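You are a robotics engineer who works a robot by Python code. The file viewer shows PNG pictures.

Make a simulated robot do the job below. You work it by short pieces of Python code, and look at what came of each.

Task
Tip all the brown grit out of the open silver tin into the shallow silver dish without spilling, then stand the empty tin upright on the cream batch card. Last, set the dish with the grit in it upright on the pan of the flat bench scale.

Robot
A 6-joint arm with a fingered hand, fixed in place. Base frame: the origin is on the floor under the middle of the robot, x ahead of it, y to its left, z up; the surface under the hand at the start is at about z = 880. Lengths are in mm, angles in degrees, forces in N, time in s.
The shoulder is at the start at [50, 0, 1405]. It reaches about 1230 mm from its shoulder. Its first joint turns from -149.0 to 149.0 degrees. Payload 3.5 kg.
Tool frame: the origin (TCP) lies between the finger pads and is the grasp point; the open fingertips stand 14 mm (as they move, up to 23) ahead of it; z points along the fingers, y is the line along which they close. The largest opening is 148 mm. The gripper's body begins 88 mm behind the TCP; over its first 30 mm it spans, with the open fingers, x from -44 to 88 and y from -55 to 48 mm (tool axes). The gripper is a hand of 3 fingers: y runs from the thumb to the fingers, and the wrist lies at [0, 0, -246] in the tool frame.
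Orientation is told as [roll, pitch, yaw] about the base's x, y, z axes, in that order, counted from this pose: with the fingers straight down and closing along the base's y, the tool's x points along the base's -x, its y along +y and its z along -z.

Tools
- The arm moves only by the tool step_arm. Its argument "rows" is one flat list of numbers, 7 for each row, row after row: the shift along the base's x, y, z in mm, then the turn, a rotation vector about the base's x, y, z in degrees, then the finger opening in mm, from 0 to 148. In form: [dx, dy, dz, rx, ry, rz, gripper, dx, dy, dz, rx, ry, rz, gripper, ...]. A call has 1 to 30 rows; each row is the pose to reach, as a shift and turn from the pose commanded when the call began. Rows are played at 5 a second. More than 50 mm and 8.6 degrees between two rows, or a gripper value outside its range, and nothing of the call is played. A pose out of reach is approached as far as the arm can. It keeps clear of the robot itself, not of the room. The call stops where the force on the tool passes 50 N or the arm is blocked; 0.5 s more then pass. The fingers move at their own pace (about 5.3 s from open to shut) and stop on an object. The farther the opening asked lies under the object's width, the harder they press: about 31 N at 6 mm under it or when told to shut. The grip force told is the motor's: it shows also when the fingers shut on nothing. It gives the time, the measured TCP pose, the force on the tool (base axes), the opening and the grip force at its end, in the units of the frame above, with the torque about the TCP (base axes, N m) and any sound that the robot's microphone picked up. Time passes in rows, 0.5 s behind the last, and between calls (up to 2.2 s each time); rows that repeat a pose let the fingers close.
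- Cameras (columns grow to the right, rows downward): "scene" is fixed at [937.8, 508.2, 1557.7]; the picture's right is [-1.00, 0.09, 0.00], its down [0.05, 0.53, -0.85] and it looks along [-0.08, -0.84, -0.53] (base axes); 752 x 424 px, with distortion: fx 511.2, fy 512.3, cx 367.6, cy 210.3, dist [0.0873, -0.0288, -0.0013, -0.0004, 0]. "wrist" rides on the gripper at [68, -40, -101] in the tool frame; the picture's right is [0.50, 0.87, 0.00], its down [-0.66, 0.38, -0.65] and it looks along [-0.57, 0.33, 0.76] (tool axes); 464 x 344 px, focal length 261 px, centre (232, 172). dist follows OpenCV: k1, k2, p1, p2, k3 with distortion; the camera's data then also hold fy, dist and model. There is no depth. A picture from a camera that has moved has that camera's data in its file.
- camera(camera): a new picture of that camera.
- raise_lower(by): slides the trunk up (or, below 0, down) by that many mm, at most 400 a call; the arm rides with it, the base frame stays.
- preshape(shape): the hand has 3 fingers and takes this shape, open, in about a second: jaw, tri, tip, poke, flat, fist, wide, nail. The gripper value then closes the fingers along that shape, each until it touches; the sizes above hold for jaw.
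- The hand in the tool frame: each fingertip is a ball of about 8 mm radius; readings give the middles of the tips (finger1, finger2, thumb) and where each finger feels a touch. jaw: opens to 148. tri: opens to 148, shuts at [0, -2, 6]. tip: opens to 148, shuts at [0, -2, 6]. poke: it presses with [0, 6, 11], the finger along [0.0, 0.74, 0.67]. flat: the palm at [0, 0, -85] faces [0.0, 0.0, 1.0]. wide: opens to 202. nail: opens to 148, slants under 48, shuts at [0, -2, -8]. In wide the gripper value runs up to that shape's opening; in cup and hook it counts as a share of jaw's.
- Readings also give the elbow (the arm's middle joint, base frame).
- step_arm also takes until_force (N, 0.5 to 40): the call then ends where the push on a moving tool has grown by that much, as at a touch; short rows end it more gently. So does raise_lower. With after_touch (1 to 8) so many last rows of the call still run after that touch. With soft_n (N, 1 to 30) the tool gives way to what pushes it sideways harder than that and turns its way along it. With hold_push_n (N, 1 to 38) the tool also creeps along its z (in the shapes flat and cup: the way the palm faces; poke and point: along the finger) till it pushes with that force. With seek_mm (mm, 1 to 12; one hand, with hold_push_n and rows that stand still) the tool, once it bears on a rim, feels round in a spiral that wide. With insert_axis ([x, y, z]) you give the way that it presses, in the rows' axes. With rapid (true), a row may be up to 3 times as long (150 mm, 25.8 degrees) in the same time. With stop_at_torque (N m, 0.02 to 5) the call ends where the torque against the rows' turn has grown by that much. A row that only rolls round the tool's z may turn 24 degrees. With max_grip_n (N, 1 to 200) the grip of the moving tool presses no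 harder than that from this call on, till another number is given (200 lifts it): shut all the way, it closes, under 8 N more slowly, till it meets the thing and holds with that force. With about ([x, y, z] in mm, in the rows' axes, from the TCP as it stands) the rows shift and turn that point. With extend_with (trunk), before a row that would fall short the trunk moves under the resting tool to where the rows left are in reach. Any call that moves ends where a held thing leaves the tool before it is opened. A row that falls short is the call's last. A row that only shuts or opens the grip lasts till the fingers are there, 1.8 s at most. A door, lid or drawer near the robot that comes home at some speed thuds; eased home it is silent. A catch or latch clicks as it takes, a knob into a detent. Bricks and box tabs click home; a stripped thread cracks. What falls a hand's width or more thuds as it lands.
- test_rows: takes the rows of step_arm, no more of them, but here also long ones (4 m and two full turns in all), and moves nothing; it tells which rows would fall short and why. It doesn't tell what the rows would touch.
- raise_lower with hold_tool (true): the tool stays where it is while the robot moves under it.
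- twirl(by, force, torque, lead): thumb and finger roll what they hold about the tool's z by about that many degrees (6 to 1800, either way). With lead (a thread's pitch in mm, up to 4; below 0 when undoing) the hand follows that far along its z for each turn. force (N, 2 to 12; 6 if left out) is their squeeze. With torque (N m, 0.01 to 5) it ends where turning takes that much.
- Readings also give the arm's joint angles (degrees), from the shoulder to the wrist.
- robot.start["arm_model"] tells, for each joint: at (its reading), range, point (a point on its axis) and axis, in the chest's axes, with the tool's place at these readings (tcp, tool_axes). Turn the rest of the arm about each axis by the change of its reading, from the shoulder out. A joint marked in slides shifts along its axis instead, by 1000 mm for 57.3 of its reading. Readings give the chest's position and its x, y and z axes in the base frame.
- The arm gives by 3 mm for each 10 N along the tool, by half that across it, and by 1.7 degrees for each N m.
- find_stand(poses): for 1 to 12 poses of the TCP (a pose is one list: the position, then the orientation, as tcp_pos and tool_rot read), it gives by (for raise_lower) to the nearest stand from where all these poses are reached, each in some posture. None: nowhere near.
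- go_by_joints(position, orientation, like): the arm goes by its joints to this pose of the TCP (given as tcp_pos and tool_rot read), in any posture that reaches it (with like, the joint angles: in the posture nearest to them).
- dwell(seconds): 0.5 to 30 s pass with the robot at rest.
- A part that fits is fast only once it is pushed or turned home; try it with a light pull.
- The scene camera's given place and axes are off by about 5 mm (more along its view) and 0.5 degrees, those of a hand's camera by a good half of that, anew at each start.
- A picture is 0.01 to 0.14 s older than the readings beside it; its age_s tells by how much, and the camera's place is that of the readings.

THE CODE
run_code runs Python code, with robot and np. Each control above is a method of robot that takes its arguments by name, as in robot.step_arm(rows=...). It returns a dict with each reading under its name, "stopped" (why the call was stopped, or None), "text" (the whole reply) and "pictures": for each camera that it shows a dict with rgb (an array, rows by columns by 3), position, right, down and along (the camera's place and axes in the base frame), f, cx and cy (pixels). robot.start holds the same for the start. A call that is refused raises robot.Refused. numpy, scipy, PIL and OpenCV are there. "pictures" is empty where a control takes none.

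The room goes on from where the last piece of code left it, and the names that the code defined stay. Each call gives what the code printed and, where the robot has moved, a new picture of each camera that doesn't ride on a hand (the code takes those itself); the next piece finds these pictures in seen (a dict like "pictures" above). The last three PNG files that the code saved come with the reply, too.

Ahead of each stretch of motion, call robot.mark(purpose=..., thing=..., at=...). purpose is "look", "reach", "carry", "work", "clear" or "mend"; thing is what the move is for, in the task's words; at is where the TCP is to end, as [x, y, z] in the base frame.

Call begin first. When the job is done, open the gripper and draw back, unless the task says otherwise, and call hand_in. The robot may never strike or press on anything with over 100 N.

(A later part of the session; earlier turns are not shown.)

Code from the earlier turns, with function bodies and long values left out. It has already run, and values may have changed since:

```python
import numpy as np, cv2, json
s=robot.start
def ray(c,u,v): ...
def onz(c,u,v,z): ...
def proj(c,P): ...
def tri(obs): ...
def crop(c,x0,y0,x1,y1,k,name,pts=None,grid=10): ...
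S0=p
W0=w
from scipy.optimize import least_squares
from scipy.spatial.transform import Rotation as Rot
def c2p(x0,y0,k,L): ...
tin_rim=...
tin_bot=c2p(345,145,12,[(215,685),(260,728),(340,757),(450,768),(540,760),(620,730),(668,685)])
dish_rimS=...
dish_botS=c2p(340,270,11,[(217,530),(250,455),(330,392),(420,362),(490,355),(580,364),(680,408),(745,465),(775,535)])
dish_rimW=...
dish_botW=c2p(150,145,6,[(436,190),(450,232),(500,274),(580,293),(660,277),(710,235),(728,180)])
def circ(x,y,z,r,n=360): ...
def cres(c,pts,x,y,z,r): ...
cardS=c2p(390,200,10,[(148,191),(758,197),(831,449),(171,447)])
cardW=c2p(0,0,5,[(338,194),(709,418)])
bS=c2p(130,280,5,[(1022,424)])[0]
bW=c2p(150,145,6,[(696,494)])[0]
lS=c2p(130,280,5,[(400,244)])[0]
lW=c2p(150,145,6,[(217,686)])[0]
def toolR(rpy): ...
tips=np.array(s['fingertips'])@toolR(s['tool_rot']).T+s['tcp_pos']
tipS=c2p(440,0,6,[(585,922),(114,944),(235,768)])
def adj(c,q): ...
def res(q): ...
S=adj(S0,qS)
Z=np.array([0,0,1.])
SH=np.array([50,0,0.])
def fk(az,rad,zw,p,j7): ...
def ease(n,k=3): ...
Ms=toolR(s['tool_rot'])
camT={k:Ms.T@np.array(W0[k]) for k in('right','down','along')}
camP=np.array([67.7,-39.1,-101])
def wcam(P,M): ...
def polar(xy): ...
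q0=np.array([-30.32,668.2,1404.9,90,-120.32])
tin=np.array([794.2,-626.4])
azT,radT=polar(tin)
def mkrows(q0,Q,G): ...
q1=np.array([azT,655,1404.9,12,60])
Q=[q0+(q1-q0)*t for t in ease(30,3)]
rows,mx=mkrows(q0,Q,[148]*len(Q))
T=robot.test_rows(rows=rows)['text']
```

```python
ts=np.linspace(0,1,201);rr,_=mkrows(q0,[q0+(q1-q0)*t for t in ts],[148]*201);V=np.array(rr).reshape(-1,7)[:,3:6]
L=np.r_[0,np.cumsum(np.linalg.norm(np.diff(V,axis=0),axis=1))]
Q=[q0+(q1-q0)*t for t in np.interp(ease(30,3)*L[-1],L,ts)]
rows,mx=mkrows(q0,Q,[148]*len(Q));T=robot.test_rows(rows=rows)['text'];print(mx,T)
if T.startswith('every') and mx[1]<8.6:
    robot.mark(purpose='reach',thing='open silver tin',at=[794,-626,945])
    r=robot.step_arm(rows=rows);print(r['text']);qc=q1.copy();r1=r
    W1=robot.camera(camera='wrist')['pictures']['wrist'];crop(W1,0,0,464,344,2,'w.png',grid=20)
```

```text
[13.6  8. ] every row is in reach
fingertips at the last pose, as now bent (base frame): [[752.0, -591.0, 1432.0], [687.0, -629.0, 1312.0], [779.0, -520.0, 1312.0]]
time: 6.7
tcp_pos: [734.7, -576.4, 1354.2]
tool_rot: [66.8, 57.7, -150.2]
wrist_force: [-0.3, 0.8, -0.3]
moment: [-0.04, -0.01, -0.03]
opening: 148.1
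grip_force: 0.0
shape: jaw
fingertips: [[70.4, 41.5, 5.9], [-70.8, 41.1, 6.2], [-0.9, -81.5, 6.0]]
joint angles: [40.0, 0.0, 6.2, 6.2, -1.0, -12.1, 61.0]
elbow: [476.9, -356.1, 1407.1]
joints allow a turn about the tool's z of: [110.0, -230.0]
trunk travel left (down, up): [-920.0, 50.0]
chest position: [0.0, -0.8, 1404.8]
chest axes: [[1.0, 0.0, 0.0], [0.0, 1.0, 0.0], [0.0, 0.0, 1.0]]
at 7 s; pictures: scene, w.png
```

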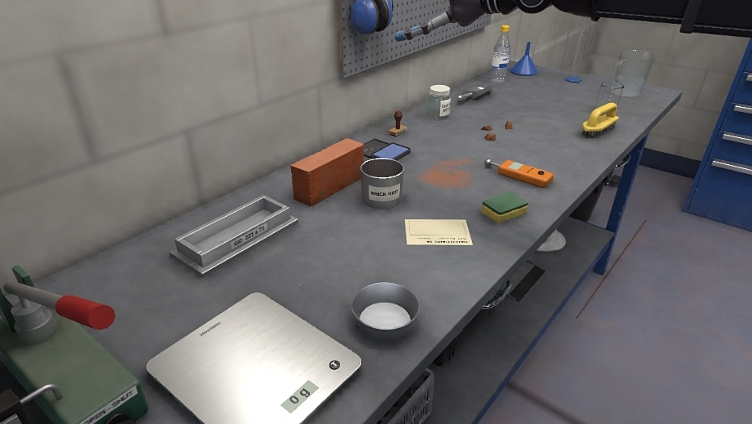

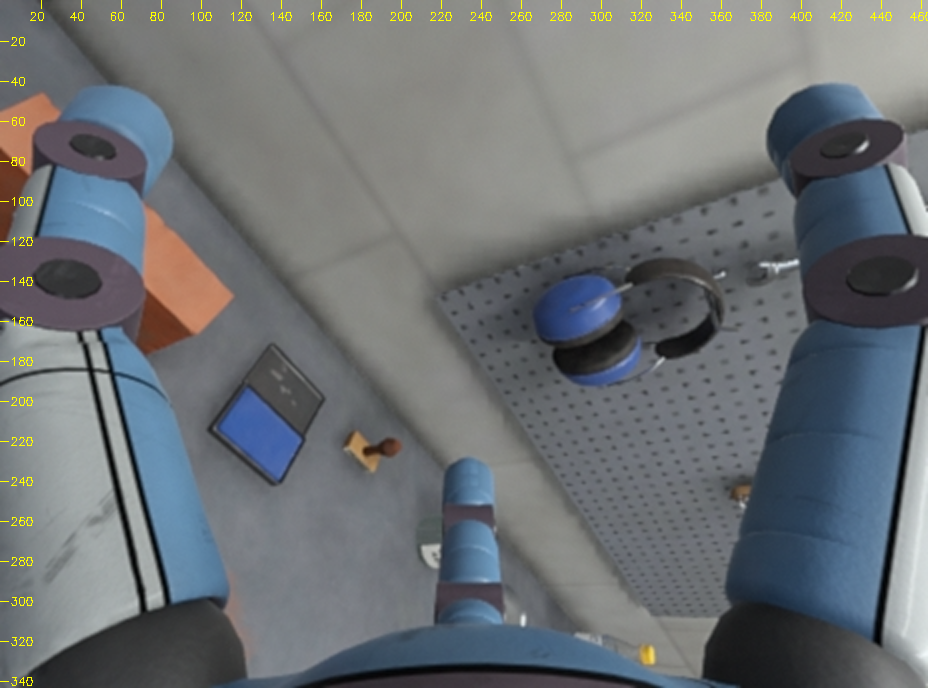

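```python
a=np.array([np.cos(np.radians(azT)),np.sin(np.radians(azT)),0]);lft=np.cross(Z,a)
for (u,v) in [(745,34),(690,32),(600,21),(560,12),(535,13)]:
  for off in(-40,0):
    d=ray(S,u,v);X=S['position']+d*((SH+off*lft-S['position'])@lft)/(d@lft);print((u,v),off,X.round(),round((X-SH)@a))
r=robot.raise_lower(by=-250);print(r['text']);qc[2]-=250;r2=r
W2=robot.camera(camera='wrist')['pictures']['wrist'];crop(W2,50,40,250,240,5,'w.png',proj(W2,circ(*tin,967.2,52.8,40)))
```

```text
(745, 34) -40 [ 294. -257. 1355.] 352
(745, 34) 0 [ 319. -227. 1363.] 352
(690, 32) -40 [ 347. -302. 1350.] 422
(690, 32) 0 [ 371. -270. 1358.] 419
(600, 21) -40 [ 450. -389. 1352.] 557
(600, 21) 0 [ 470. -353. 1361.] 549
(560, 12) -40 [ 503. -434. 1360.] 626
(560, 12) 0 [ 521. -396. 1368.] 615
(535, 13) -40 [ 537. -462. 1354.] 670
(535, 13) 0 [ 553. -423. 1362.] 657
time: 10.0
tcp_pos: [734.1, -577.7, 1104.0]
tool_rot: [67.2, 57.8, -149.9]
wrist_force: [0.7, -0.2, -0.7]
moment: [0.01, -0.02, 0.03]
opening: 148.1
grip_force: 0.0
shape: jaw
fingertips: [[70.4, 41.5, 5.9], [-70.8, 41.1, 6.2], [-0.9, -81.5, 6.0]]
joint angles: [40.1, 0.0, 6.2, 6.2, -0.9, -11.9, 60.9]
elbow: [470.7, -357.1, 1154.1]
trunk travel left (down, up): [-670.0, 300.0]
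chest position: [-0.8, -0.9, 1155.6]
chest axes: [[1.0, 0.0, 0.0], [0.0, 1.0, 0.0], [0.0, 0.0, 1.0]]
at 10 s; pictures: scene, w.png
```

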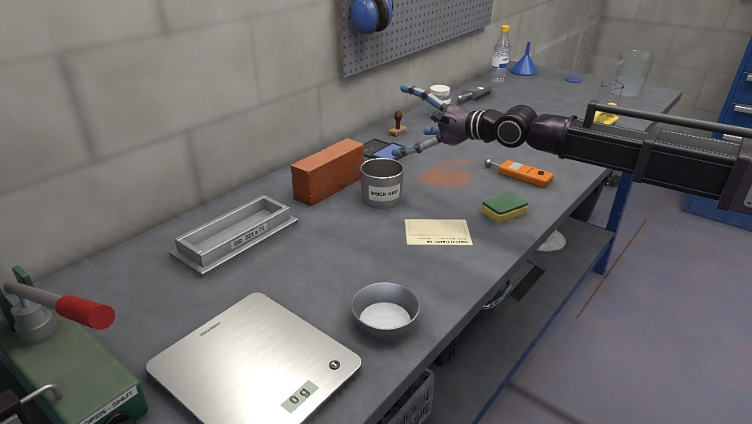

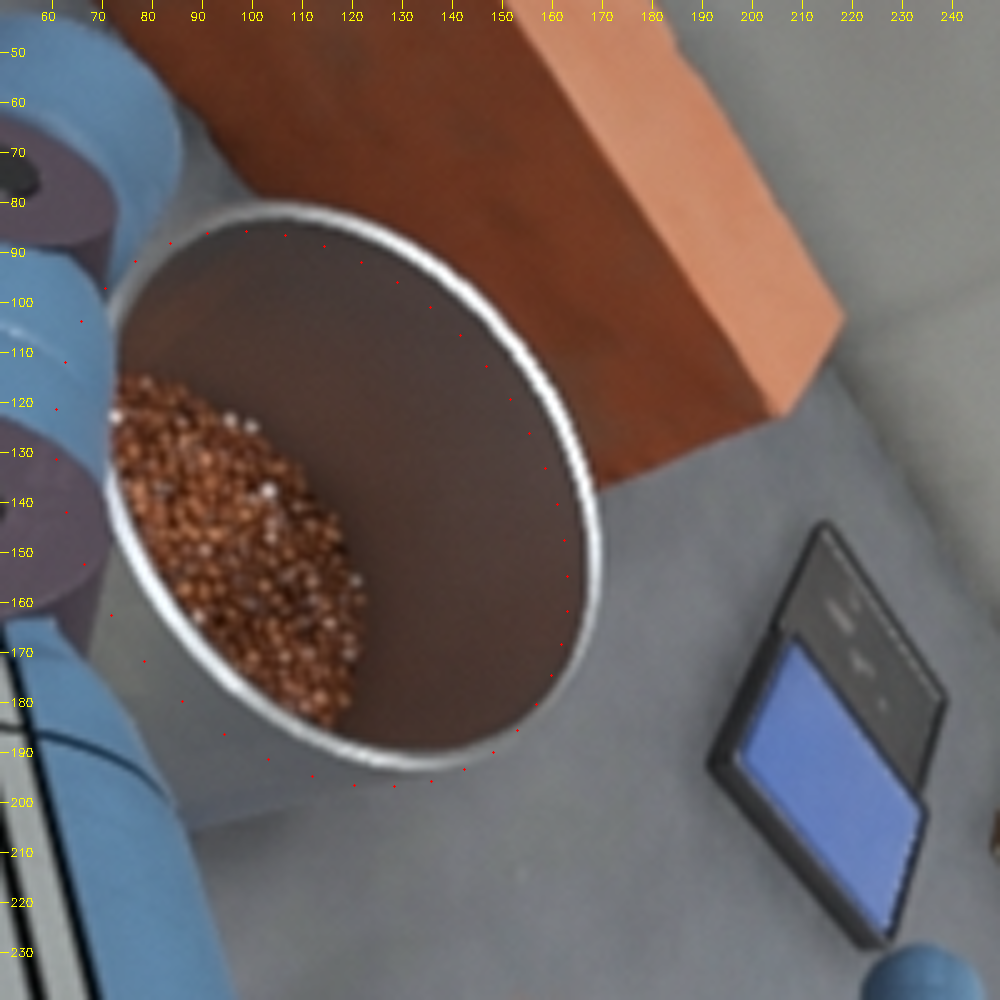

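```python
rimW2=c2p(50,40,5,[(160,252),(220,218),(290,210),(360,228),(430,267),(490,320),(540,385),(578,460),(594,540),(588,620),(560,690),(500,745),(420,765),(340,750),(260,705),(190,643),(140,565),(114,500)])
gritW2=c2p(50,40,5,[(125,378),(170,382),(220,403),(270,438),(310,485),(342,535),(362,590),(362,650),(350,705)])
tips2=np.array(r2['fingertips'])@toolR(r2['tool_rot']).T+r2['tcp_pos']
crop(seen['scene'],380,70,480,170,9,'a.png',proj(S,tips2));S2=seen['scene']
for z in(960,965,970,975):
  for c,P in((S,tin_rim),(W2,rimW2)):
    f=least_squares(lambda q:cres(c,P,q[0],q[1],z,q[2]),[800,-626,52]);print(z,f.x.round(1),np.std(f.fun).round(2))
f=least_squares(lambda q:cres(S,tin_rim,*q)+cres(W2,rimW2,*q),[800,-626,967,52]);print(f.x,np.std(f.fun));tr=f.x
f=least_squares(lambda q:cres(W2,gritW2,tr[0],tr[1],q[0],tr[3]-1),[900]);print('grit',f.x,f.fun.round(1))
print(W2['position'],wcam(*fk(*qc))['position'],W2['along'],wcam(*fk(*qc))['along'],W2['age_s'])
W2b=robot.camera(camera='wrist')['pictures']['wrist'];crop(W2b,50,40,250,240,5,'w.png',proj(W2b,circ(*tr,40)));print(W2b['position'],W2b['along'])
```

```text
960 [ 792.3 -640.3   53.5] 0.51
960 [ 802.9 -640.6   56.2] 0.33
965 [ 793.5 -630.7   53.1] 0.51
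965 [ 800.7 -636.4   54.8] 0.32
970 [ 794.7 -621.1   52.6] 0.5
970 [ 798.4 -632.1   53.4] 0.31
975 [ 795.9 -611.5   52.2] 0.5
975 [ 796.2 -627.9   52.1] 0.31
[ 797.92052372 -634.4897331   964.44027555   54.2503464 ] 3.39501084748611
grit [888.60606978] [-1.5  0.6  1.2  1.4  0.3  0.4  0.4 -1.6 -2.3]
[ 711.4 -467.8 1163.7] [ 709.21940249 -466.36615666 1163.04110816] [ 0.1462 -0.8673 -0.4757] [ 0.14818797 -0.8663977  -0.47699373] 0.026
[ 711.4 -467.8 1163.7] [ 0.1462 -0.8673 -0.4757]
at 10 s; pictures: a.png, w.png
```

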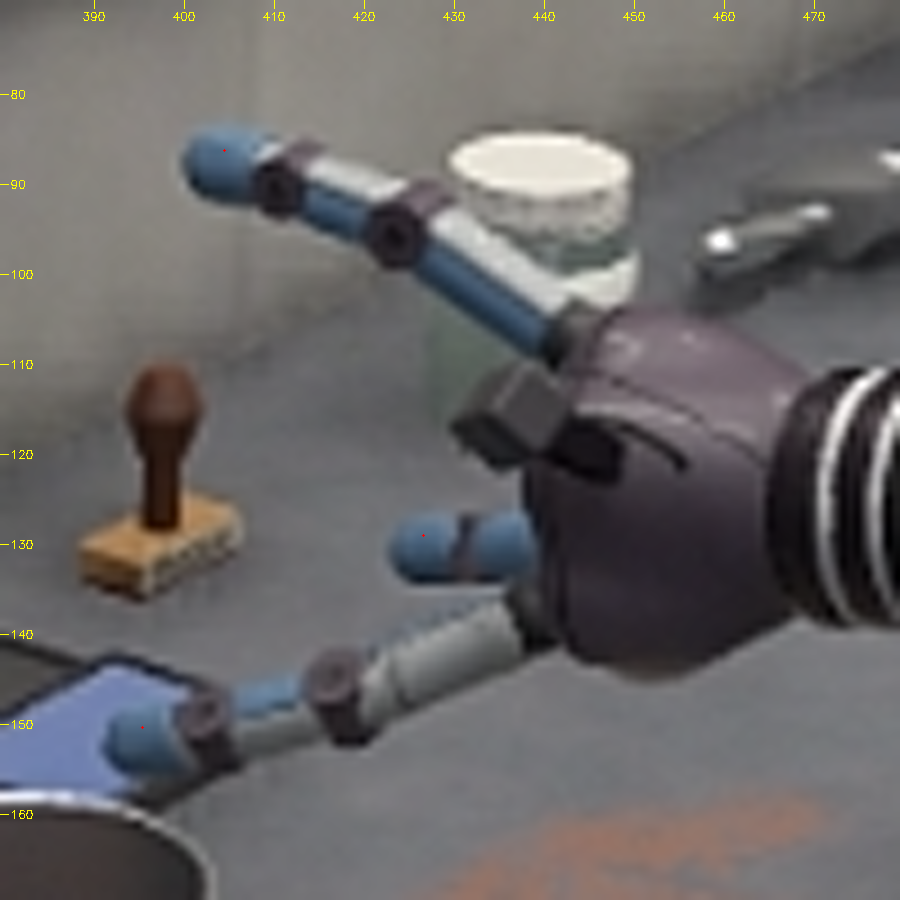

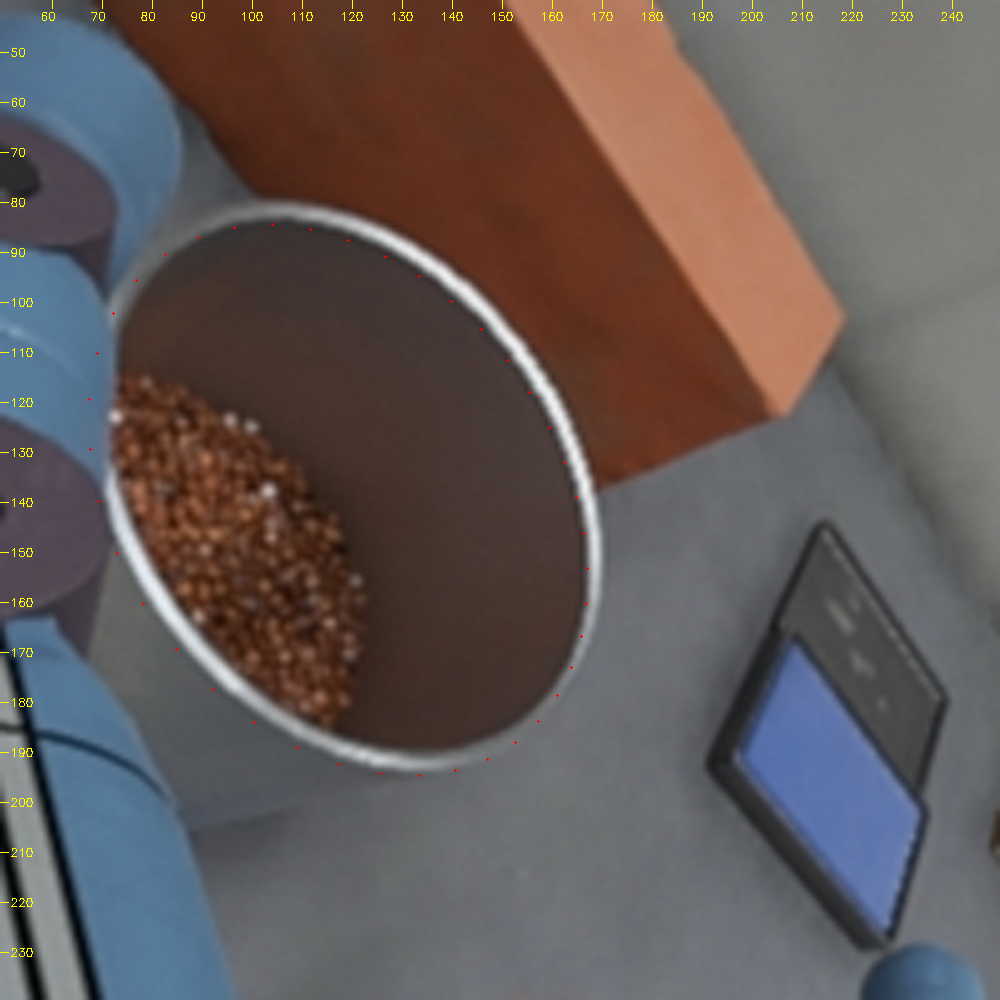

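```python
tipS2=c2p(380,70,9,[(220,163),(424,548),(139,738)])
tipW_f2=(233.6,240.6)   # middle of finger2's ball in the wrist picture
def wadj(c,q):
    B=np.stack([c['right'],c['down'],c['along']],1)
    return adj(c,np.r_[B@q[:3],B@q[3:6]])
brS=[(727/2-.25,288/2-.25),(696/2-.25,277/2-.25)];brW=c2p(50,40,5,[(783,420),(846,318)])
extra=[]
def res(q):
    S=adj(S0,q[:6]);w=q[6:12];W=wadj(W0,w);Wb=wadj(W2,w);r=[]
    r+=list((proj(S,tips)-tipS).ravel()/.6)+list((proj(S,tips2)-tipS2).ravel()/.6)
    r+=list((proj(W,tips[1])[0]-tipW_f2)/1.)
    for a,b,WW,sg in((cardS[0],cardW[0],W,.5),(cardS[3],cardW[1],W,.5),(bS,bW,W,.5),(lS,lW,W,.5),(brS[0],brW[0],Wb,1.),(brS[1],brW[1],Wb,1.)):
        X,e=tri([(S,*a),(WW,*b)]);r+=list((proj(S,X)[0]-a)/sg)+list((proj(WW,X)[0]-b)/sg)
        if a in cardS: r.append((X[2]-q[12]-.4)/.3)
    r+=cres(S,dish_rimS,*q[13:17])+cres(W,dish_rimW,*q[13:17])
    r+=cres(S,dish_botS,*q[13:15],*q[17:19])+cres(W,dish_botW,*q[13:15],*q[17:19])
    r+=list(np.array(cres(S,tin_rim,*q[19:23]))/1.5)+cres(Wb,rimW2,*q[19:23])+list(np.array(cres(S,tin_bot,q[19],q[20],q[12],q[22]))/4)
    for c,P in extra: r+=cres(wadj(c,w),P,*q[19:23])
    r+=list(q[:3]/4)+list(q[3:6]/.4)+list(q[6:9]/2.5)+list(q[9:12]/.25)+[(q[12]-880)/4]
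    return r
f=least_squares(res,[0]*12+[880,840,-184,918,61,882,47,797,-630,967,53]);np.set_printoptions(suppress=True,linewidth=150);print(f.x.round(2),np.std(f.fun));B=f.x
S=adj(S0,B[:6])
g=least_squares(lambda q:cres(wadj(W2,B[6:12]),gritW2,B[19],B[20],q[0],B[22]-1),[900]);print('grit',g.x,g.fun.round(1))
print(polar(B[19:21]))
```

```text
[  -5.87    0.19   -2.01   -0.23   -0.36   -0.11   -0.54    1.71   -2.17   -0.12   -0.25   -0.02  880.69  840.81 -184.7   920.79   61.05  884.05
   47.25  795.59 -628.27  970.26   53.06] 0.48721336912783714
grit [891.89073066] [-2.4 -0.3  0.4  0.8  0.1  0.6  0.9 -0.6 -0.8]
(np.float64(-40.118842932354134), np.float64(975.003430843637))
at 10 s; pictures: none, as the robot has not moved
```

```python
robot.mark(purpose='reach',thing='open silver tin',at=[800,-632,950])
r=robot.raise_lower(by=-154);print(r['text']);qc[2]-=154;r3=r
W3=robot.camera(camera='wrist')['pictures']['wrist'];c=wadj(W3,B[6:12])
crop(W3,60,0,420,260,3,'w.png',np.vstack([proj(c,circ(*B[19:23],60)),proj(c,circ(*B[19:21],B[12],B[22],60))]),grid=20)
```

```text
time: 12.3
tcp_pos: [735.5, -575.7, 948.1]
tool_rot: [66.9, 57.8, -150.1]
wrist_force: [0.5, -0.3, -0.9]
moment: [0.01, -0.03, -0.01]
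opening: 148.1
grip_force: 0.1
shape: jaw
fingertips: [[70.4, 41.5, 5.9], [-70.8, 41.1, 6.2], [-0.9, -81.5, 6.0]]
joint angles: [40.0, 0.0, 6.2, 6.2, -1.1, -12.0, 61.1]
elbow: [475.3, -356.4, 1000.5]
trunk travel left (down, up): [-516.0, 454.0]
chest position: [0.7, 0.1, 1001.0]
chest axes: [[1.0, 0.0, 0.0], [0.0, 1.0, 0.0], [0.0, 0.0, 1.0]]
at 12 s; pictures: scene, w.png
```

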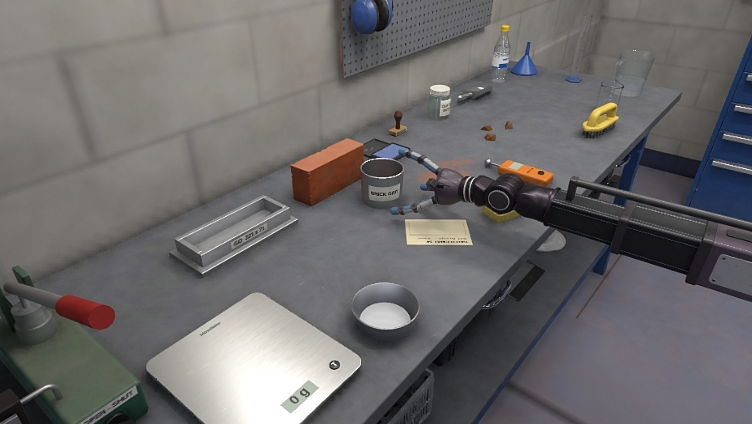

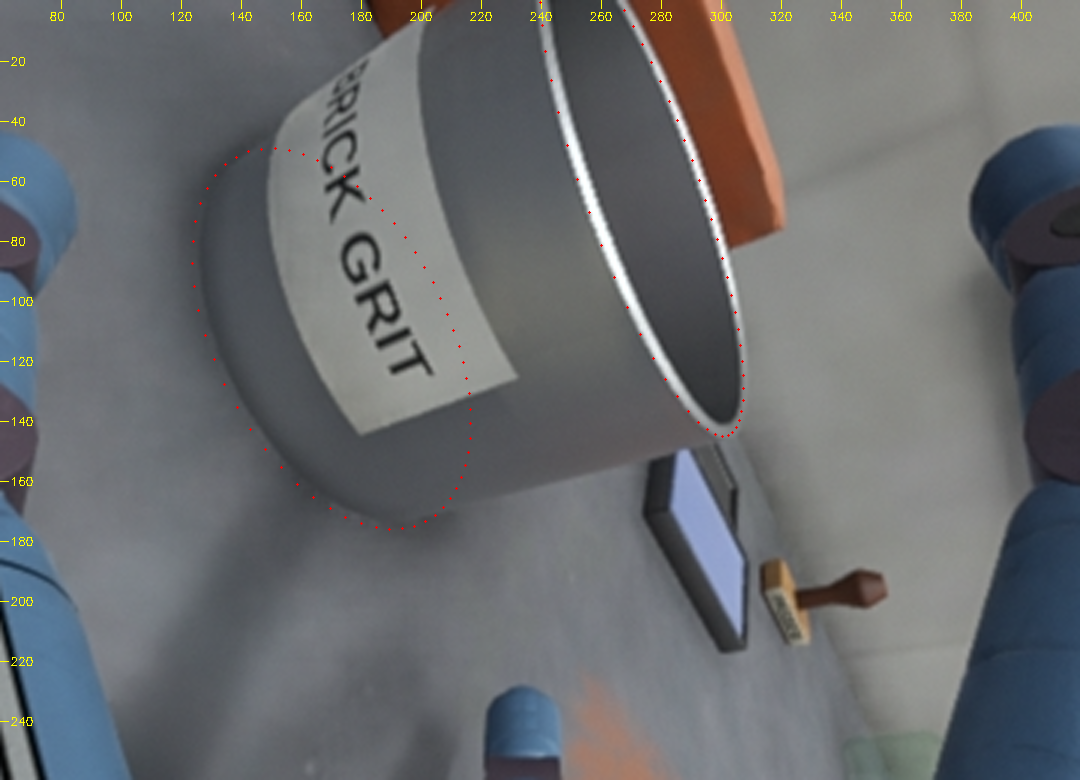

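```python
def go(Q,G,**kw):
    global qc
    if np.isscalar(G):G=[G]*len(Q)
    rows,mx=mkrows(qc,Q,G);r=robot.step_arm(rows=rows,**kw);qc=np.array(Q[-1],float);print(mx,r['text']);return r
def wpic(name='w.png',k=2,pts=None):
    W=robot.camera(camera='wrist')['pictures']['wrist'];c=wadj(W,B[6:12]);crop(W,0,0,464,344,k,name,None if pts is None else proj(c,pts),grid=20);return c
qg=np.array([-40.15,742,qc[2],12,60])
Q=[qc+(qg-qc)*t for t in ease(7,2)]+[qg]*5
G=[148]*5+[144,138]+[105]*5
robot.mark(purpose='reach',thing='open silver tin',at=[float(x) for x in fk(*qg)[0].round()])
r=go(Q,G);r4=r
W4=wpic(pts=np.vstack([circ(*B[19:23],60),circ(*B[19:21],B[12],B[22],60)]))
S4=robot.camera(camera='scene')['pictures']['scene'];crop(S4,330,115,470,225,7,'a.png',proj(S,circ(*B[19:23],40)))
```

```text
[17.4  0. ] time: 15.7
tcp_pos: [799.5, -635.3, 949.9]
tool_rot: [66.9, 57.8, -150.1]
wrist_force: [-0.6, 0.5, -0.9]
mean force: [-0.15, 0.12, -0.05]
moment: [0.01, -0.01, -0.02]
opening: 106.0
grip_force: 4.5
shape: jaw
fingertips: [[49.0, 27.8, 6.1], [-57.2, 35.6, 5.4], [-0.1, -63.6, 5.3]]
touch: [-, [-54.9, 32.4, 0.2], [-3.2, -59.3, -7.1]]
joint angles: [40.2, 0.0, 8.7, 8.7, -0.5, -12.0, 60.4]
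elbow: [541.2, -413.9, 1000.5]
joints allow a turn about the tool's z of: [110.0, -230.0]
trunk travel left (down, up): [-516.0, 454.0]
chest position: [0.8, -0.0, 1000.9]
chest axes: [[1.0, 0.0, -0.0001], [0.0, 1.0, 0.0002], [0.0001, -0.0002, 1.0]]
at 16 s; pictures: scene, w.png, a.png
```

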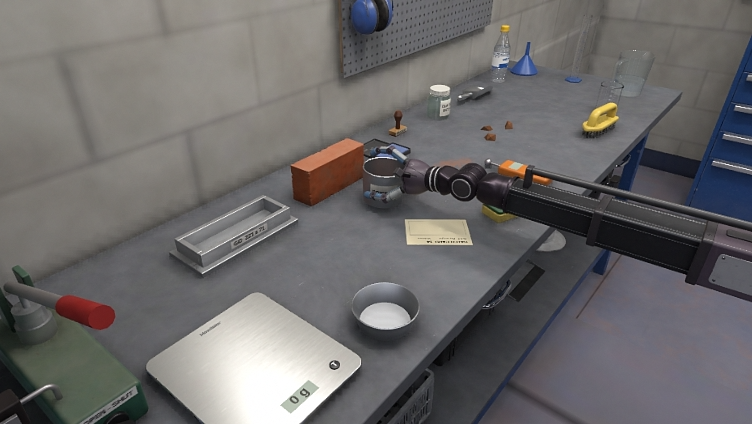

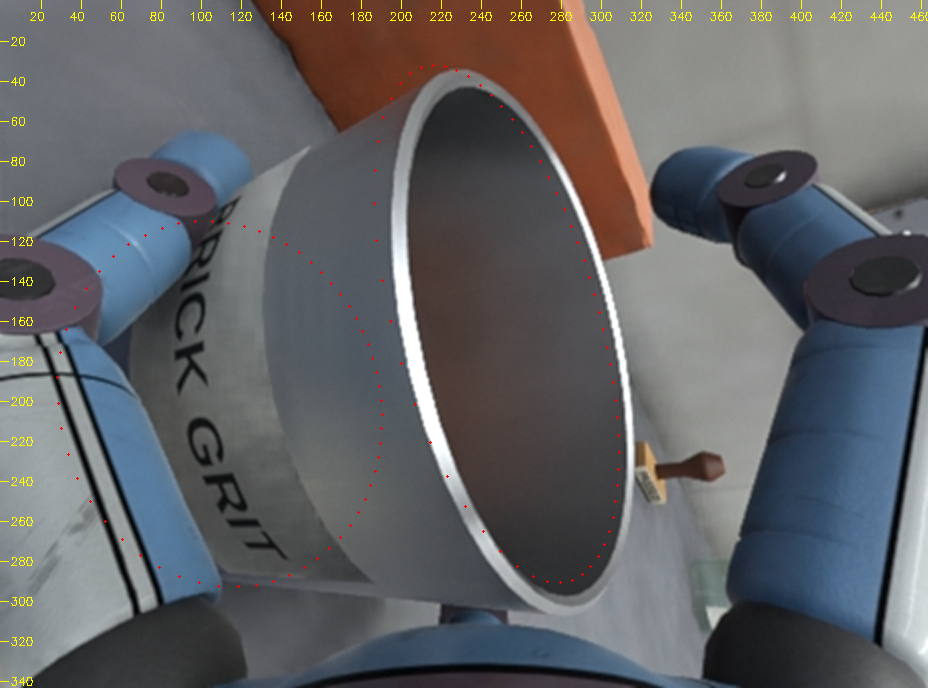

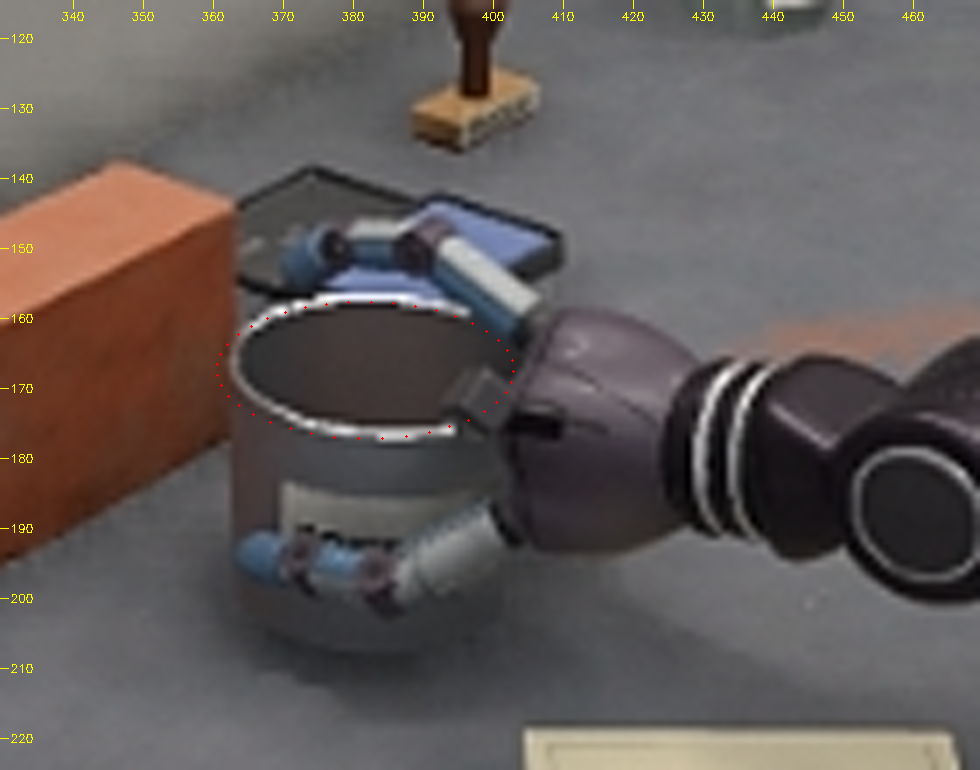

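```python
r=go([qc.copy()]*4,85);r5=r
W5=wpic(pts=np.vstack([circ(*B[19:23],60),circ(*B[19:21],B[12],B[22],60)]))
S5=robot.camera(camera='scene')['pictures']['scene'];crop(S5,330,115,470,225,7,'a.png',proj(S,circ(*B[19:23],40)))
```

```text
[0 0] time: 17.4
tcp_pos: [799.5, -635.3, 949.9]
tool_rot: [66.9, 57.8, -150.1]
wrist_force: [0.1, -0.8, 0.0]
mean force: [-0.02, -0.16, 0.05]
moment: [0.01, -0.02, -0.02]
opening: 84.5
grip_force: 22.2
shape: jaw
fingertips: [[8.9, 4.5, -4.0], [-46.9, 42.7, 5.3], [-0.7, -58.6, 4.7]]
touch: [-, [-46.8, 39.4, -1.7], [-2.6, -57.9, -8.7]]
joint angles: [40.2, 0.0, 8.7, 8.7, -0.5, -12.0, 60.4]
elbow: [541.2, -413.9, 1000.5]
joints allow a turn about the tool's z of: [110.0, -230.0]
trunk travel left (down, up): [-516.0, 454.0]
chest position: [0.8, -0.0, 1000.9]
chest axes: [[1.0, 0.0, -0.0001], [0.0, 1.0, 0.0002], [0.0001, -0.0002, 1.0]]
at 18 s; pictures: scene, w.png, a.png
```

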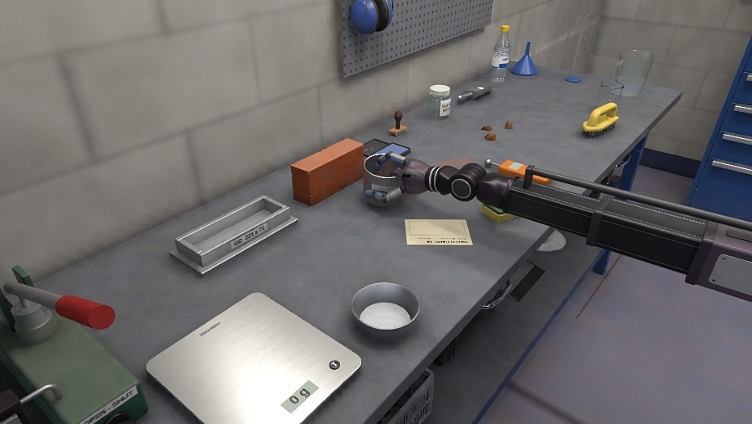

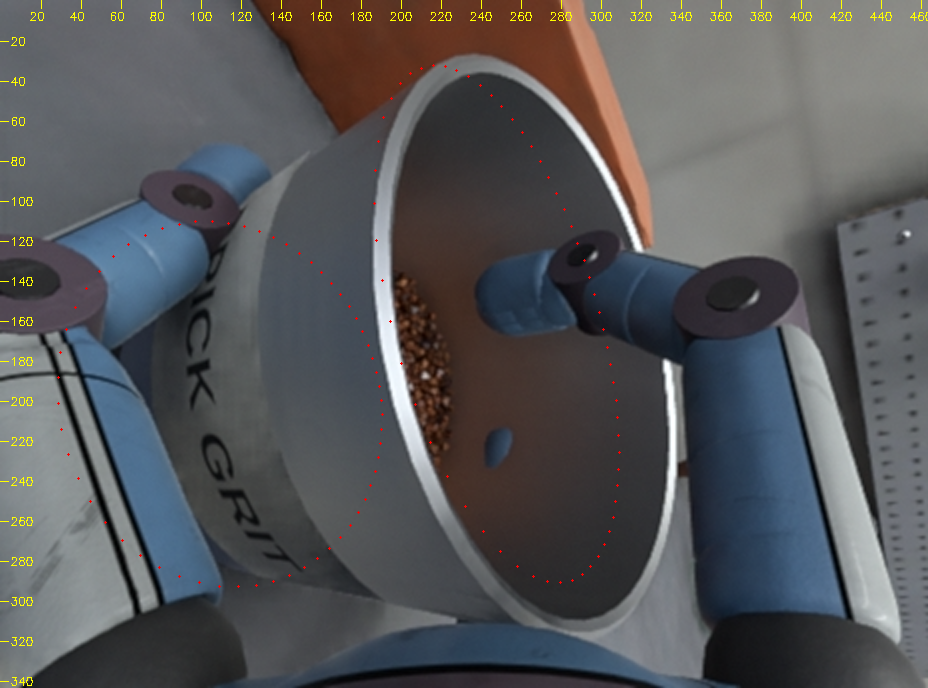

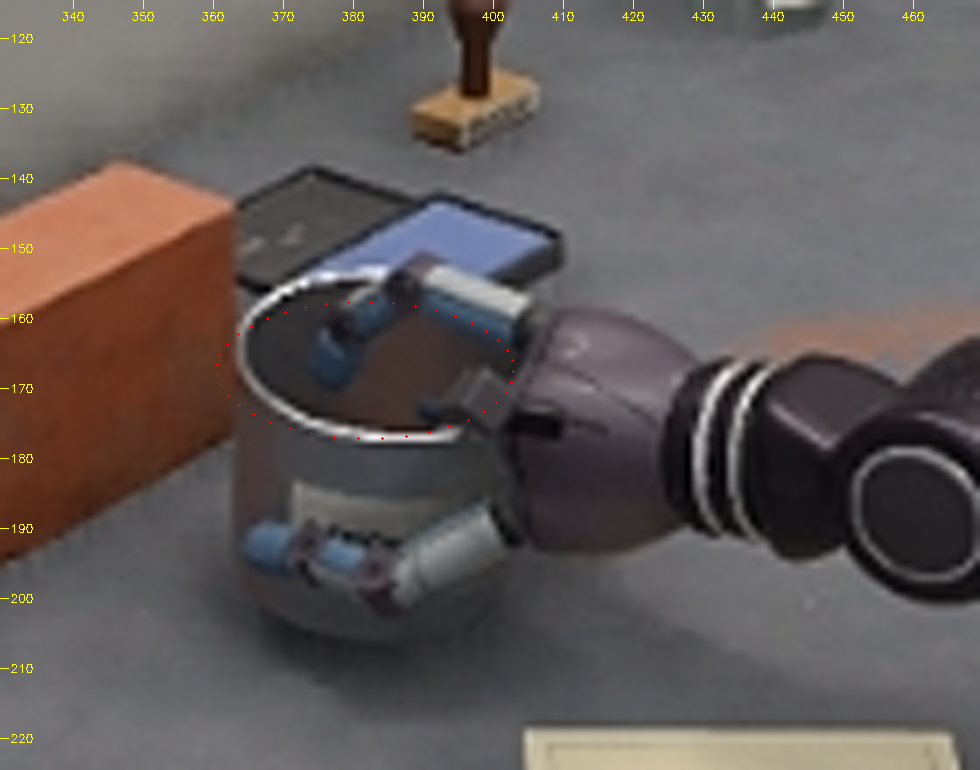

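```python
rimW5=c2p(0,0,2,[(472,64),(430,82),(400,130),(385,200),(383,260),(392,350),(415,440),(450,520),(490,580),(530,615),(570,627),(620,604),(655,540),(672,450),(668,370),(625,220),(590,155),(550,105),(510,72)])
def fit_tin(c,P,r,x0=None,rad=None):
    M=toolR(r['tool_rot']);T=np.array(r['tcp_pos'])
    def rs(q):
        C=T+M@q[:3];n=M@axT(q[3:5]);o=[]
        for u,v in P:
            e1=np.cross(n,M[:,2]);e1/=np.linalg.norm(e1);e2=np.cross(n,e1)
            d=ray(c,u,v);X=c['position']+d*((C-c['position'])@n)/(d@n);o.append(np.linalg.norm(X-C)-(rad or B[22]))
        return o
    f=least_squares(rs,x0 if x0 is not None else [17,10,-15,0,15]);return f.x,np.std(f.fun)
upT=np.array([.866,.5,0]);lfT=np.array([.5,-.866,0]);zT=np.array([0,0,1.])
def axT(ab):
    a,b=np.radians(ab);return np.cos(b)*(np.cos(a)*upT+np.sin(a)*lfT)-np.sin(b)*zT
x5,e=fit_tin(W5,rimW5,r5);M=toolR(r5['tool_rot']);print(x5,e,r5['tcp_pos']+M@x5[:3],M@axT(x5[3:]))
robot.mark(purpose='carry',thing='open silver tin',at=[800,-635,1005])
r=robot.raise_lower(by=55);print(r['text']);qc[2]+=55;r6=r
def tinpts(x,P,M,n=48,hs=(0,-89.5),rs=(53,51.5)):
    C=P+M@x[:3];a=M@axT(x[3:]);e1=np.cross(a,M[:,2]);e1/=np.linalg.norm(e1);e2=np.cross(a,e1);t=np.linspace(0,2*np.pi,n,endpoint=False)
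    return np.vstack([C+h*a+rr*(np.outer(np.cos(t),e1)+np.outer(np.sin(t),e2)) for h,rr in zip(hs,rs)])
def PM(r): return np.array(r['tcp_pos']),toolR(r['tool_rot'])
W6=wpic(pts=tinpts(x5,*PM(r)))
S6=robot.camera(camera='scene')['pictures']['scene'];crop(S6,330,105,470,215,7,'a.png',proj(S,tinpts(x5,*PM(r))))
```

```text
[ 22.69282324  11.67912457 -19.4806909    4.8424683   19.21321254] 0.6150017702425324 [ 789.84772815 -625.46599722  978.89981953] [-0.04312931  0.14269604  0.98880659]
time: 19.2
tcp_pos: [800.0, -634.4, 1005.4]
tool_rot: [67.1, 57.9, -149.9]
wrist_force: [0.2, -0.5, -2.8]
moment: [0.0, -0.03, -0.01]
opening: 89.2
grip_force: 30.2
shape: jaw
fingertips: [[22.2, 12.6, 0.7], [-51.5, 38.9, 4.8], [0.2, -60.8, 4.7]]
touch: [-, [-50.7, 35.2, -0.9], [-2.2, -58.1, -9.0]]
joint angles: [40.2, 0.0, 8.7, 8.7, -0.4, -11.9, 60.3]
elbow: [539.9, -411.9, 1057.8]
trunk travel left (down, up): [-571.0, 399.0]
chest position: [-0.2, -0.8, 1056.2]
chest axes: [[1.0, 0.0, -0.0001], [0.0, 1.0, 0.0002], [0.0001, -0.0002, 1.0]]
at 20 s; pictures: scene, w.png, a.png
```

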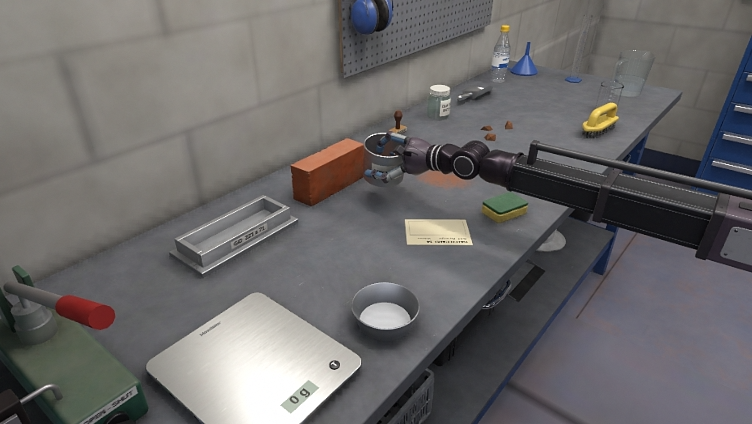

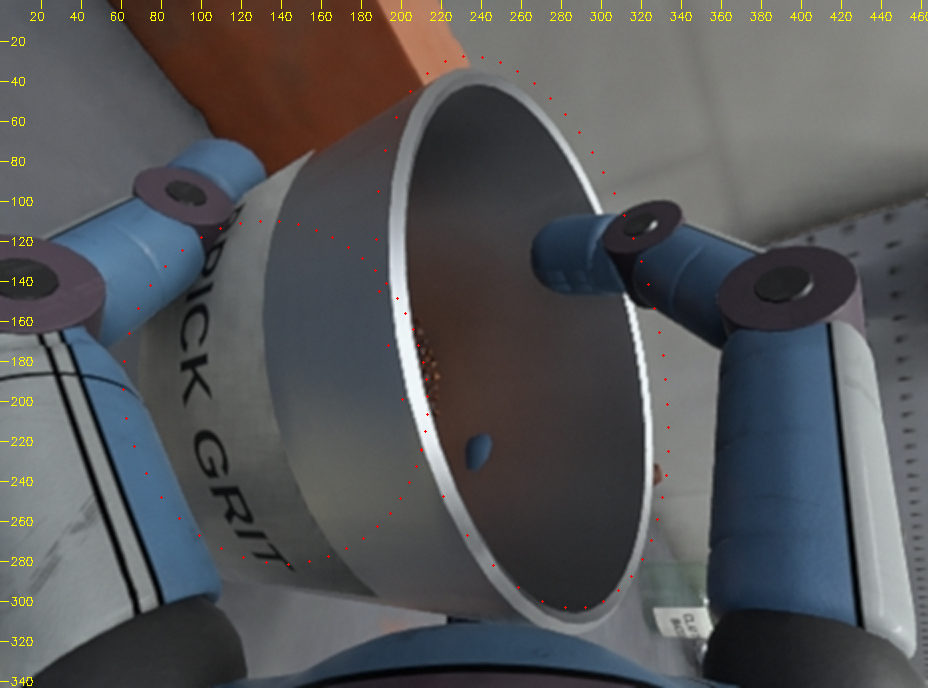

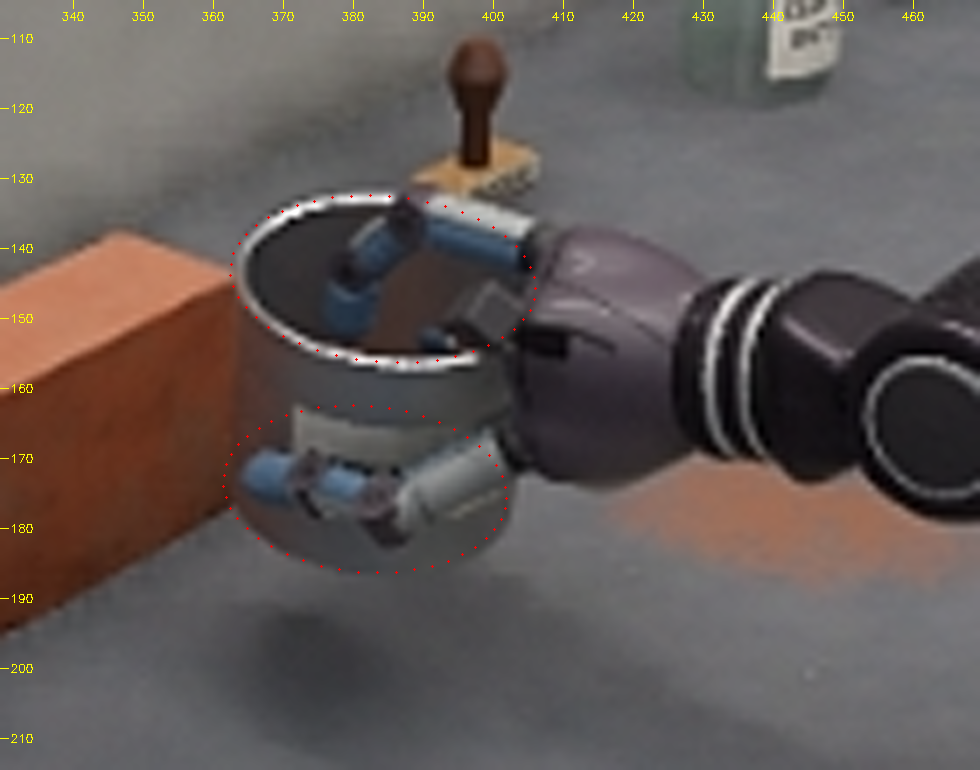

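```python
o=robot.camera(camera='wrist');print(o['text'])
W7=wpic(pts=tinpts(x5,*PM(r6)))
print(np.abs(o['pictures']['wrist']['rgb'].astype(int)-W7['rgb']).mean(),np.abs(W6['rgb'].astype(int)-W7['rgb']).mean())
```

```text
taken
8.237480369553595 16.872496073910717
at 22 s; pictures: w.png
```

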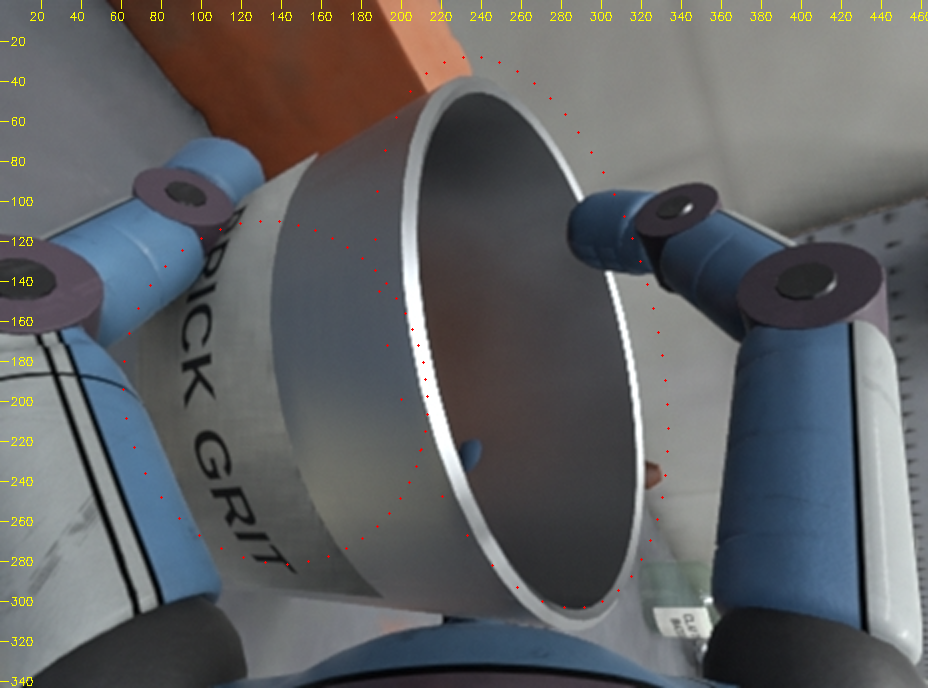

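```python
dish=np.array([840.8,-184.7]);zr=920.8;ztab=880.5
def lipof(q,x):
    P,M=fk(*q);C=P+M@x[:3];a=M@axT(x[3:]);g=-Z+a*a[2];g/=np.linalg.norm(g)
    return C+52*g,np.degrees(np.arccos(a[2])),a[:2]/np.linalg.norm(a[:2])
def d_dish(P):
    r=np.hypot(*(P[:,:2]-dish).T);Q=np.stack([r,P[:,2]],1);A=np.array([48,ztab]);D=np.array([61,zr])-A
    t=np.clip((Q-A)@D/(D@D),0,1);return np.linalg.norm(Q-A-np.outer(t,D),axis=1)-1
def seg(L,n=12): return np.vstack([np.linspace(a,b,n) for a,b in zip(L[:-1],L[1:])])
thumbT=seg([(0,-38,-88),(0,-70,-47),(0,-66,-13),(0,-59,5)])
camB=np.array([[r*.866+w*.5,-r*.5+w*.866,z] for r in(65,100) for w in(-14,14) for z in(-135,-93)])
def clear(q,x):
    P,M=fk(*q);T=tinpts(x,P,M,90,np.linspace(0,-89.5,31),[53]+[52]*30);H=P+thumbT@M.T;C=P+camB@M.T
    return dict(tin=d_dish(T).min(),tinz=T[:,2].min()-ztab,th=d_dish(H).min()-10,thz=H[:,2].min()-10-ztab,cam=d_dish(C).min(),camz=C[:,2].min()-ztab)
def solve(t,sb,h,x,zw,g):
    def rs(u):
        L,tt,d=lipof([u[0],u[1],zw,u[2],u[3]],x);return np.r_[L[:2]-(dish-sb*d),L[2]-zr-h,tt-t]
    f=least_squares(rs,[g[0],g[1],g[3],g[4]]);u=f.x;return np.array([u[0],u[1],zw,u[2],u[3]]),np.abs(f.fun).max()
for zw in(1055.9,1040):
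  g=np.array([-18,580,zw,12,20])
  for t,sb,h in[(35,45,62),(45,32,55),(55,25,45),(65,23,36),(75,22,28),(85,22,20),(95,21,14),(105,20,11),(115,18,10),(125,16,10),(133,15,10)]:
    g,e=solve(t,sb,h,x5,zw,g);L,tt,d=lipof(g,x5);print(t,g.round(1),round(e,2),round(np.degrees(np.arctan2(d[1],d[0]))),{k:int(v) for k,v in clear(g,x5).items()})
```

```text
35 [ -20.3  598.6 1055.9   16.3   28.2] 0.0 80 {'tin': 21, 'tinz': 28, 'th': 5, 'thz': 44, 'cam': 74, 'camz': 116}
45 [ -19.2  598.9 1055.9   15.6   17.7] 0.0 83 {'tin': 17, 'tinz': 32, 'th': 1, 'thz': 42, 'cam': 60, 'camz': 100}
55 [ -18.4  599.1 1055.9   15.7    7. ] 0.0 84 {'tin': 15, 'tinz': 33, 'th': 0, 'thz': 39, 'cam': 45, 'camz': 84}
65 [ -17.9  599.9 1055.9   15.9   -3.7] 0.0 86 {'tin': 15, 'tinz': 38, 'th': 2, 'thz': 38, 'cam': 34, 'camz': 69}
75 [ -17.3  600.8 1055.9   16.   -14.5] 0.0 89 {'tin': 15, 'tinz': 45, 'th': 6, 'thz': 39, 'cam': 27, 'camz': 56}
85 [ -16.7  601.8 1055.9   16.4  -25.5] 0.0 92 {'tin': 15, 'tinz': 52, 'th': 10, 'thz': 42, 'cam': 26, 'camz': 45}
95 [ -16.   601.8 1055.9   16.8  -36.8] 0.0 96 {'tin': 16, 'tinz': 53, 'th': 13, 'thz': 47, 'cam': 27, 'camz': 38}
105 [ -15.2  600.4 1055.9   16.7  -48.2] 0.0 101 {'tin': 20, 'tinz': 50, 'th': 18, 'thz': 55, 'cam': 30, 'camz': 34}
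115 [ -14.4  597.  1055.9   16.6  -60. ] 0.0 107 {'tin': 26, 'tinz': 49, 'th': 25, 'thz': 65, 'cam': 35, 'camz': 35}
125 [ -13.6  591.9 1055.9   16.7  -72.8] 0.0 115 {'tin': 30, 'tinz': 49, 'th': 35, 'thz': 76, 'cam': 41, 'camz': 35}
133 [ -13.2  586.7 1055.9   17.1  -84.8] 0.0 126 {'tin': 29, 'tinz': 49, 'th': 45, 'thz': 86, 'cam': 46, 'camz': 38}
35 [ -20.1  604.7 1040.    12.3   29.1] 0.0 86 {'tin': 21, 'tinz': 29, 'th': 3, 'thz': 43, 'cam': 70, 'camz': 111}
45 [ -19.1  601.  1040.    11.6   18.7] 0.0 87 {'tin': 17, 'tinz': 32, 'th': 0, 'thz': 41, 'cam': 55, 'camz': 96}
55 [ -18.4  598.8 1040.    11.7    8.1] 0.0 87 {'tin': 15, 'tinz': 33, 'th': -2, 'thz': 38, 'cam': 39, 'camz': 79}
65 [ -17.8  598.1 1040.    11.9   -2.6] 0.0 88 {'tin': 15, 'tinz': 38, 'th': 0, 'thz': 37, 'cam': 26, 'camz': 63}
75 [ -17.3  597.7 1040.    12.   -13.3] 0.0 90 {'tin': 15, 'tinz': 45, 'th': 4, 'thz': 38, 'cam': 20, 'camz': 50}
85 [ -16.7  597.8 1040.    12.4  -24.1] 0.0 92 {'tin': 15, 'tinz': 52, 'th': 8, 'thz': 40, 'cam': 20, 'camz': 39}
95 [ -16.   597.1 1040.    12.8  -35.2] 0.0 95 {'tin': 16, 'tinz': 53, 'th': 11, 'thz': 45, 'cam': 23, 'camz': 31}
105 [ -15.3  595.4 1040.    12.7  -46.2] 0.0 99 {'tin': 20, 'tinz': 50, 'th': 16, 'thz': 53, 'cam': 26, 'camz': 27}
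115 [ -14.5  592.1 1040.    12.6  -57.6] 0.0 104 {'tin': 26, 'tinz': 49, 'th': 23, 'thz': 63, 'cam': 32, 'camz': 28}
125 [ -13.7  587.3 1040.    12.7  -69.7] 0.0 111 {'tin': 30, 'tinz': 49, 'th': 33, 'thz': 74, 'cam': 35, 'camz': 27}
133 [ -13.2  582.5 1040.    13.1  -80.5] 0.0 120 {'tin': 29, 'tinz': 49, 'th': 41, 'thz': 83, 'cam': 39, 'camz': 28}
at 22 s; pictures: none, as the robot has not moved
```

```python
qp,e=solve(25,65,76,x5,qc[2],np.array([-20,600,qc[2],14,30]));print(qp,clear(qp,x5))
ts=ease(16,5);Q=[qc+(qp-qc)*np.array([t,t,t,t,t**2.5]) for t in ts]
print([int(min(clear(q,x5).values())) for q in Q])
rows,mx=mkrows(qc,Q,[60]*len(Q));T=robot.test_rows(rows=rows)['text'];print(mx,T)
if T.startswith('every'):
    robot.mark(purpose='carry',thing='open silver tin',at=[float(x) for x in fk(*qp)[0].round()])
    r=go(Q,60,max_grip_n=18);r8=r
    W8=wpic(pts=np.vstack([tinpts(x5,*PM(r)),circ(*dish,zr,61,60)]))
    S8=robot.camera(camera='scene')['pictures']['scene'];crop(S8,320,180,500,350,6,'a.png',proj(S,tinpts(x5,*PM(r))))
    W8b=wpic('w2.png',pts=np.vstack([tinpts(x5,*PM(r)),circ(*dish,zr,61,60)]))
```

```text
[ -21.61919089  603.6387858  1055.9          15.28780833   38.96523928] {'tin': np.float64(34.78094834922171), 'tinz': np.float64(35.192593894077845), 'th': np.float64(19.176576911144494), 'thz': np.float64(54.54360026168206), 'cam': np.float64(91.38586400820449), 'camz': np.float64(131.5684364131289)}
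[56, 56, 56, 55, 54, 52, 51, 49, 47, 44, 42, 39, 37, 27, 22, 19]
[30.6  3.8] every row is in reach
fingertips at the last pose, as now bent (base frame): [[851.0, -303.0, 1025.0], [810.0, -373.0, 982.0], [838.0, -271.0, 943.0]]
[30.6  3.8] time: 27.9
tcp_pos: [830.0, -311.0, 991.1]
tool_rot: [70.6, 37.6, -123.8]
wrist_force: [0.3, 0.1, -1.9]
moment: [0.02, -0.02, 0.02]
opening: 87.9
grip_force: 19.0
shape: jaw
fingertips: [[23.5, 14.6, 3.6], [-54.4, 36.6, 5.5], [0.2, -60.8, 4.7]]
touch: [-, [-53.4, 34.0, -2.2], [-1.9, -57.6, -10.4]]
joint angles: [21.8, 0.0, 4.7, 4.7, 0.7, -15.2, 38.5]
elbow: [517.8, -187.7, 1055.1]
joints allow a turn about the tool's z of: [130.0, -210.0]
trunk travel left (down, up): [-571.0, 399.0]
chest position: [-0.2, -0.7, 1056.3]
chest axes: [[1.0, 0.0, -0.0001], [0.0, 1.0, 0.0001], [0.0001, -0.0001, 1.0]]
at 28 s; pictures: scene, w.png, a.png, w2.png
```

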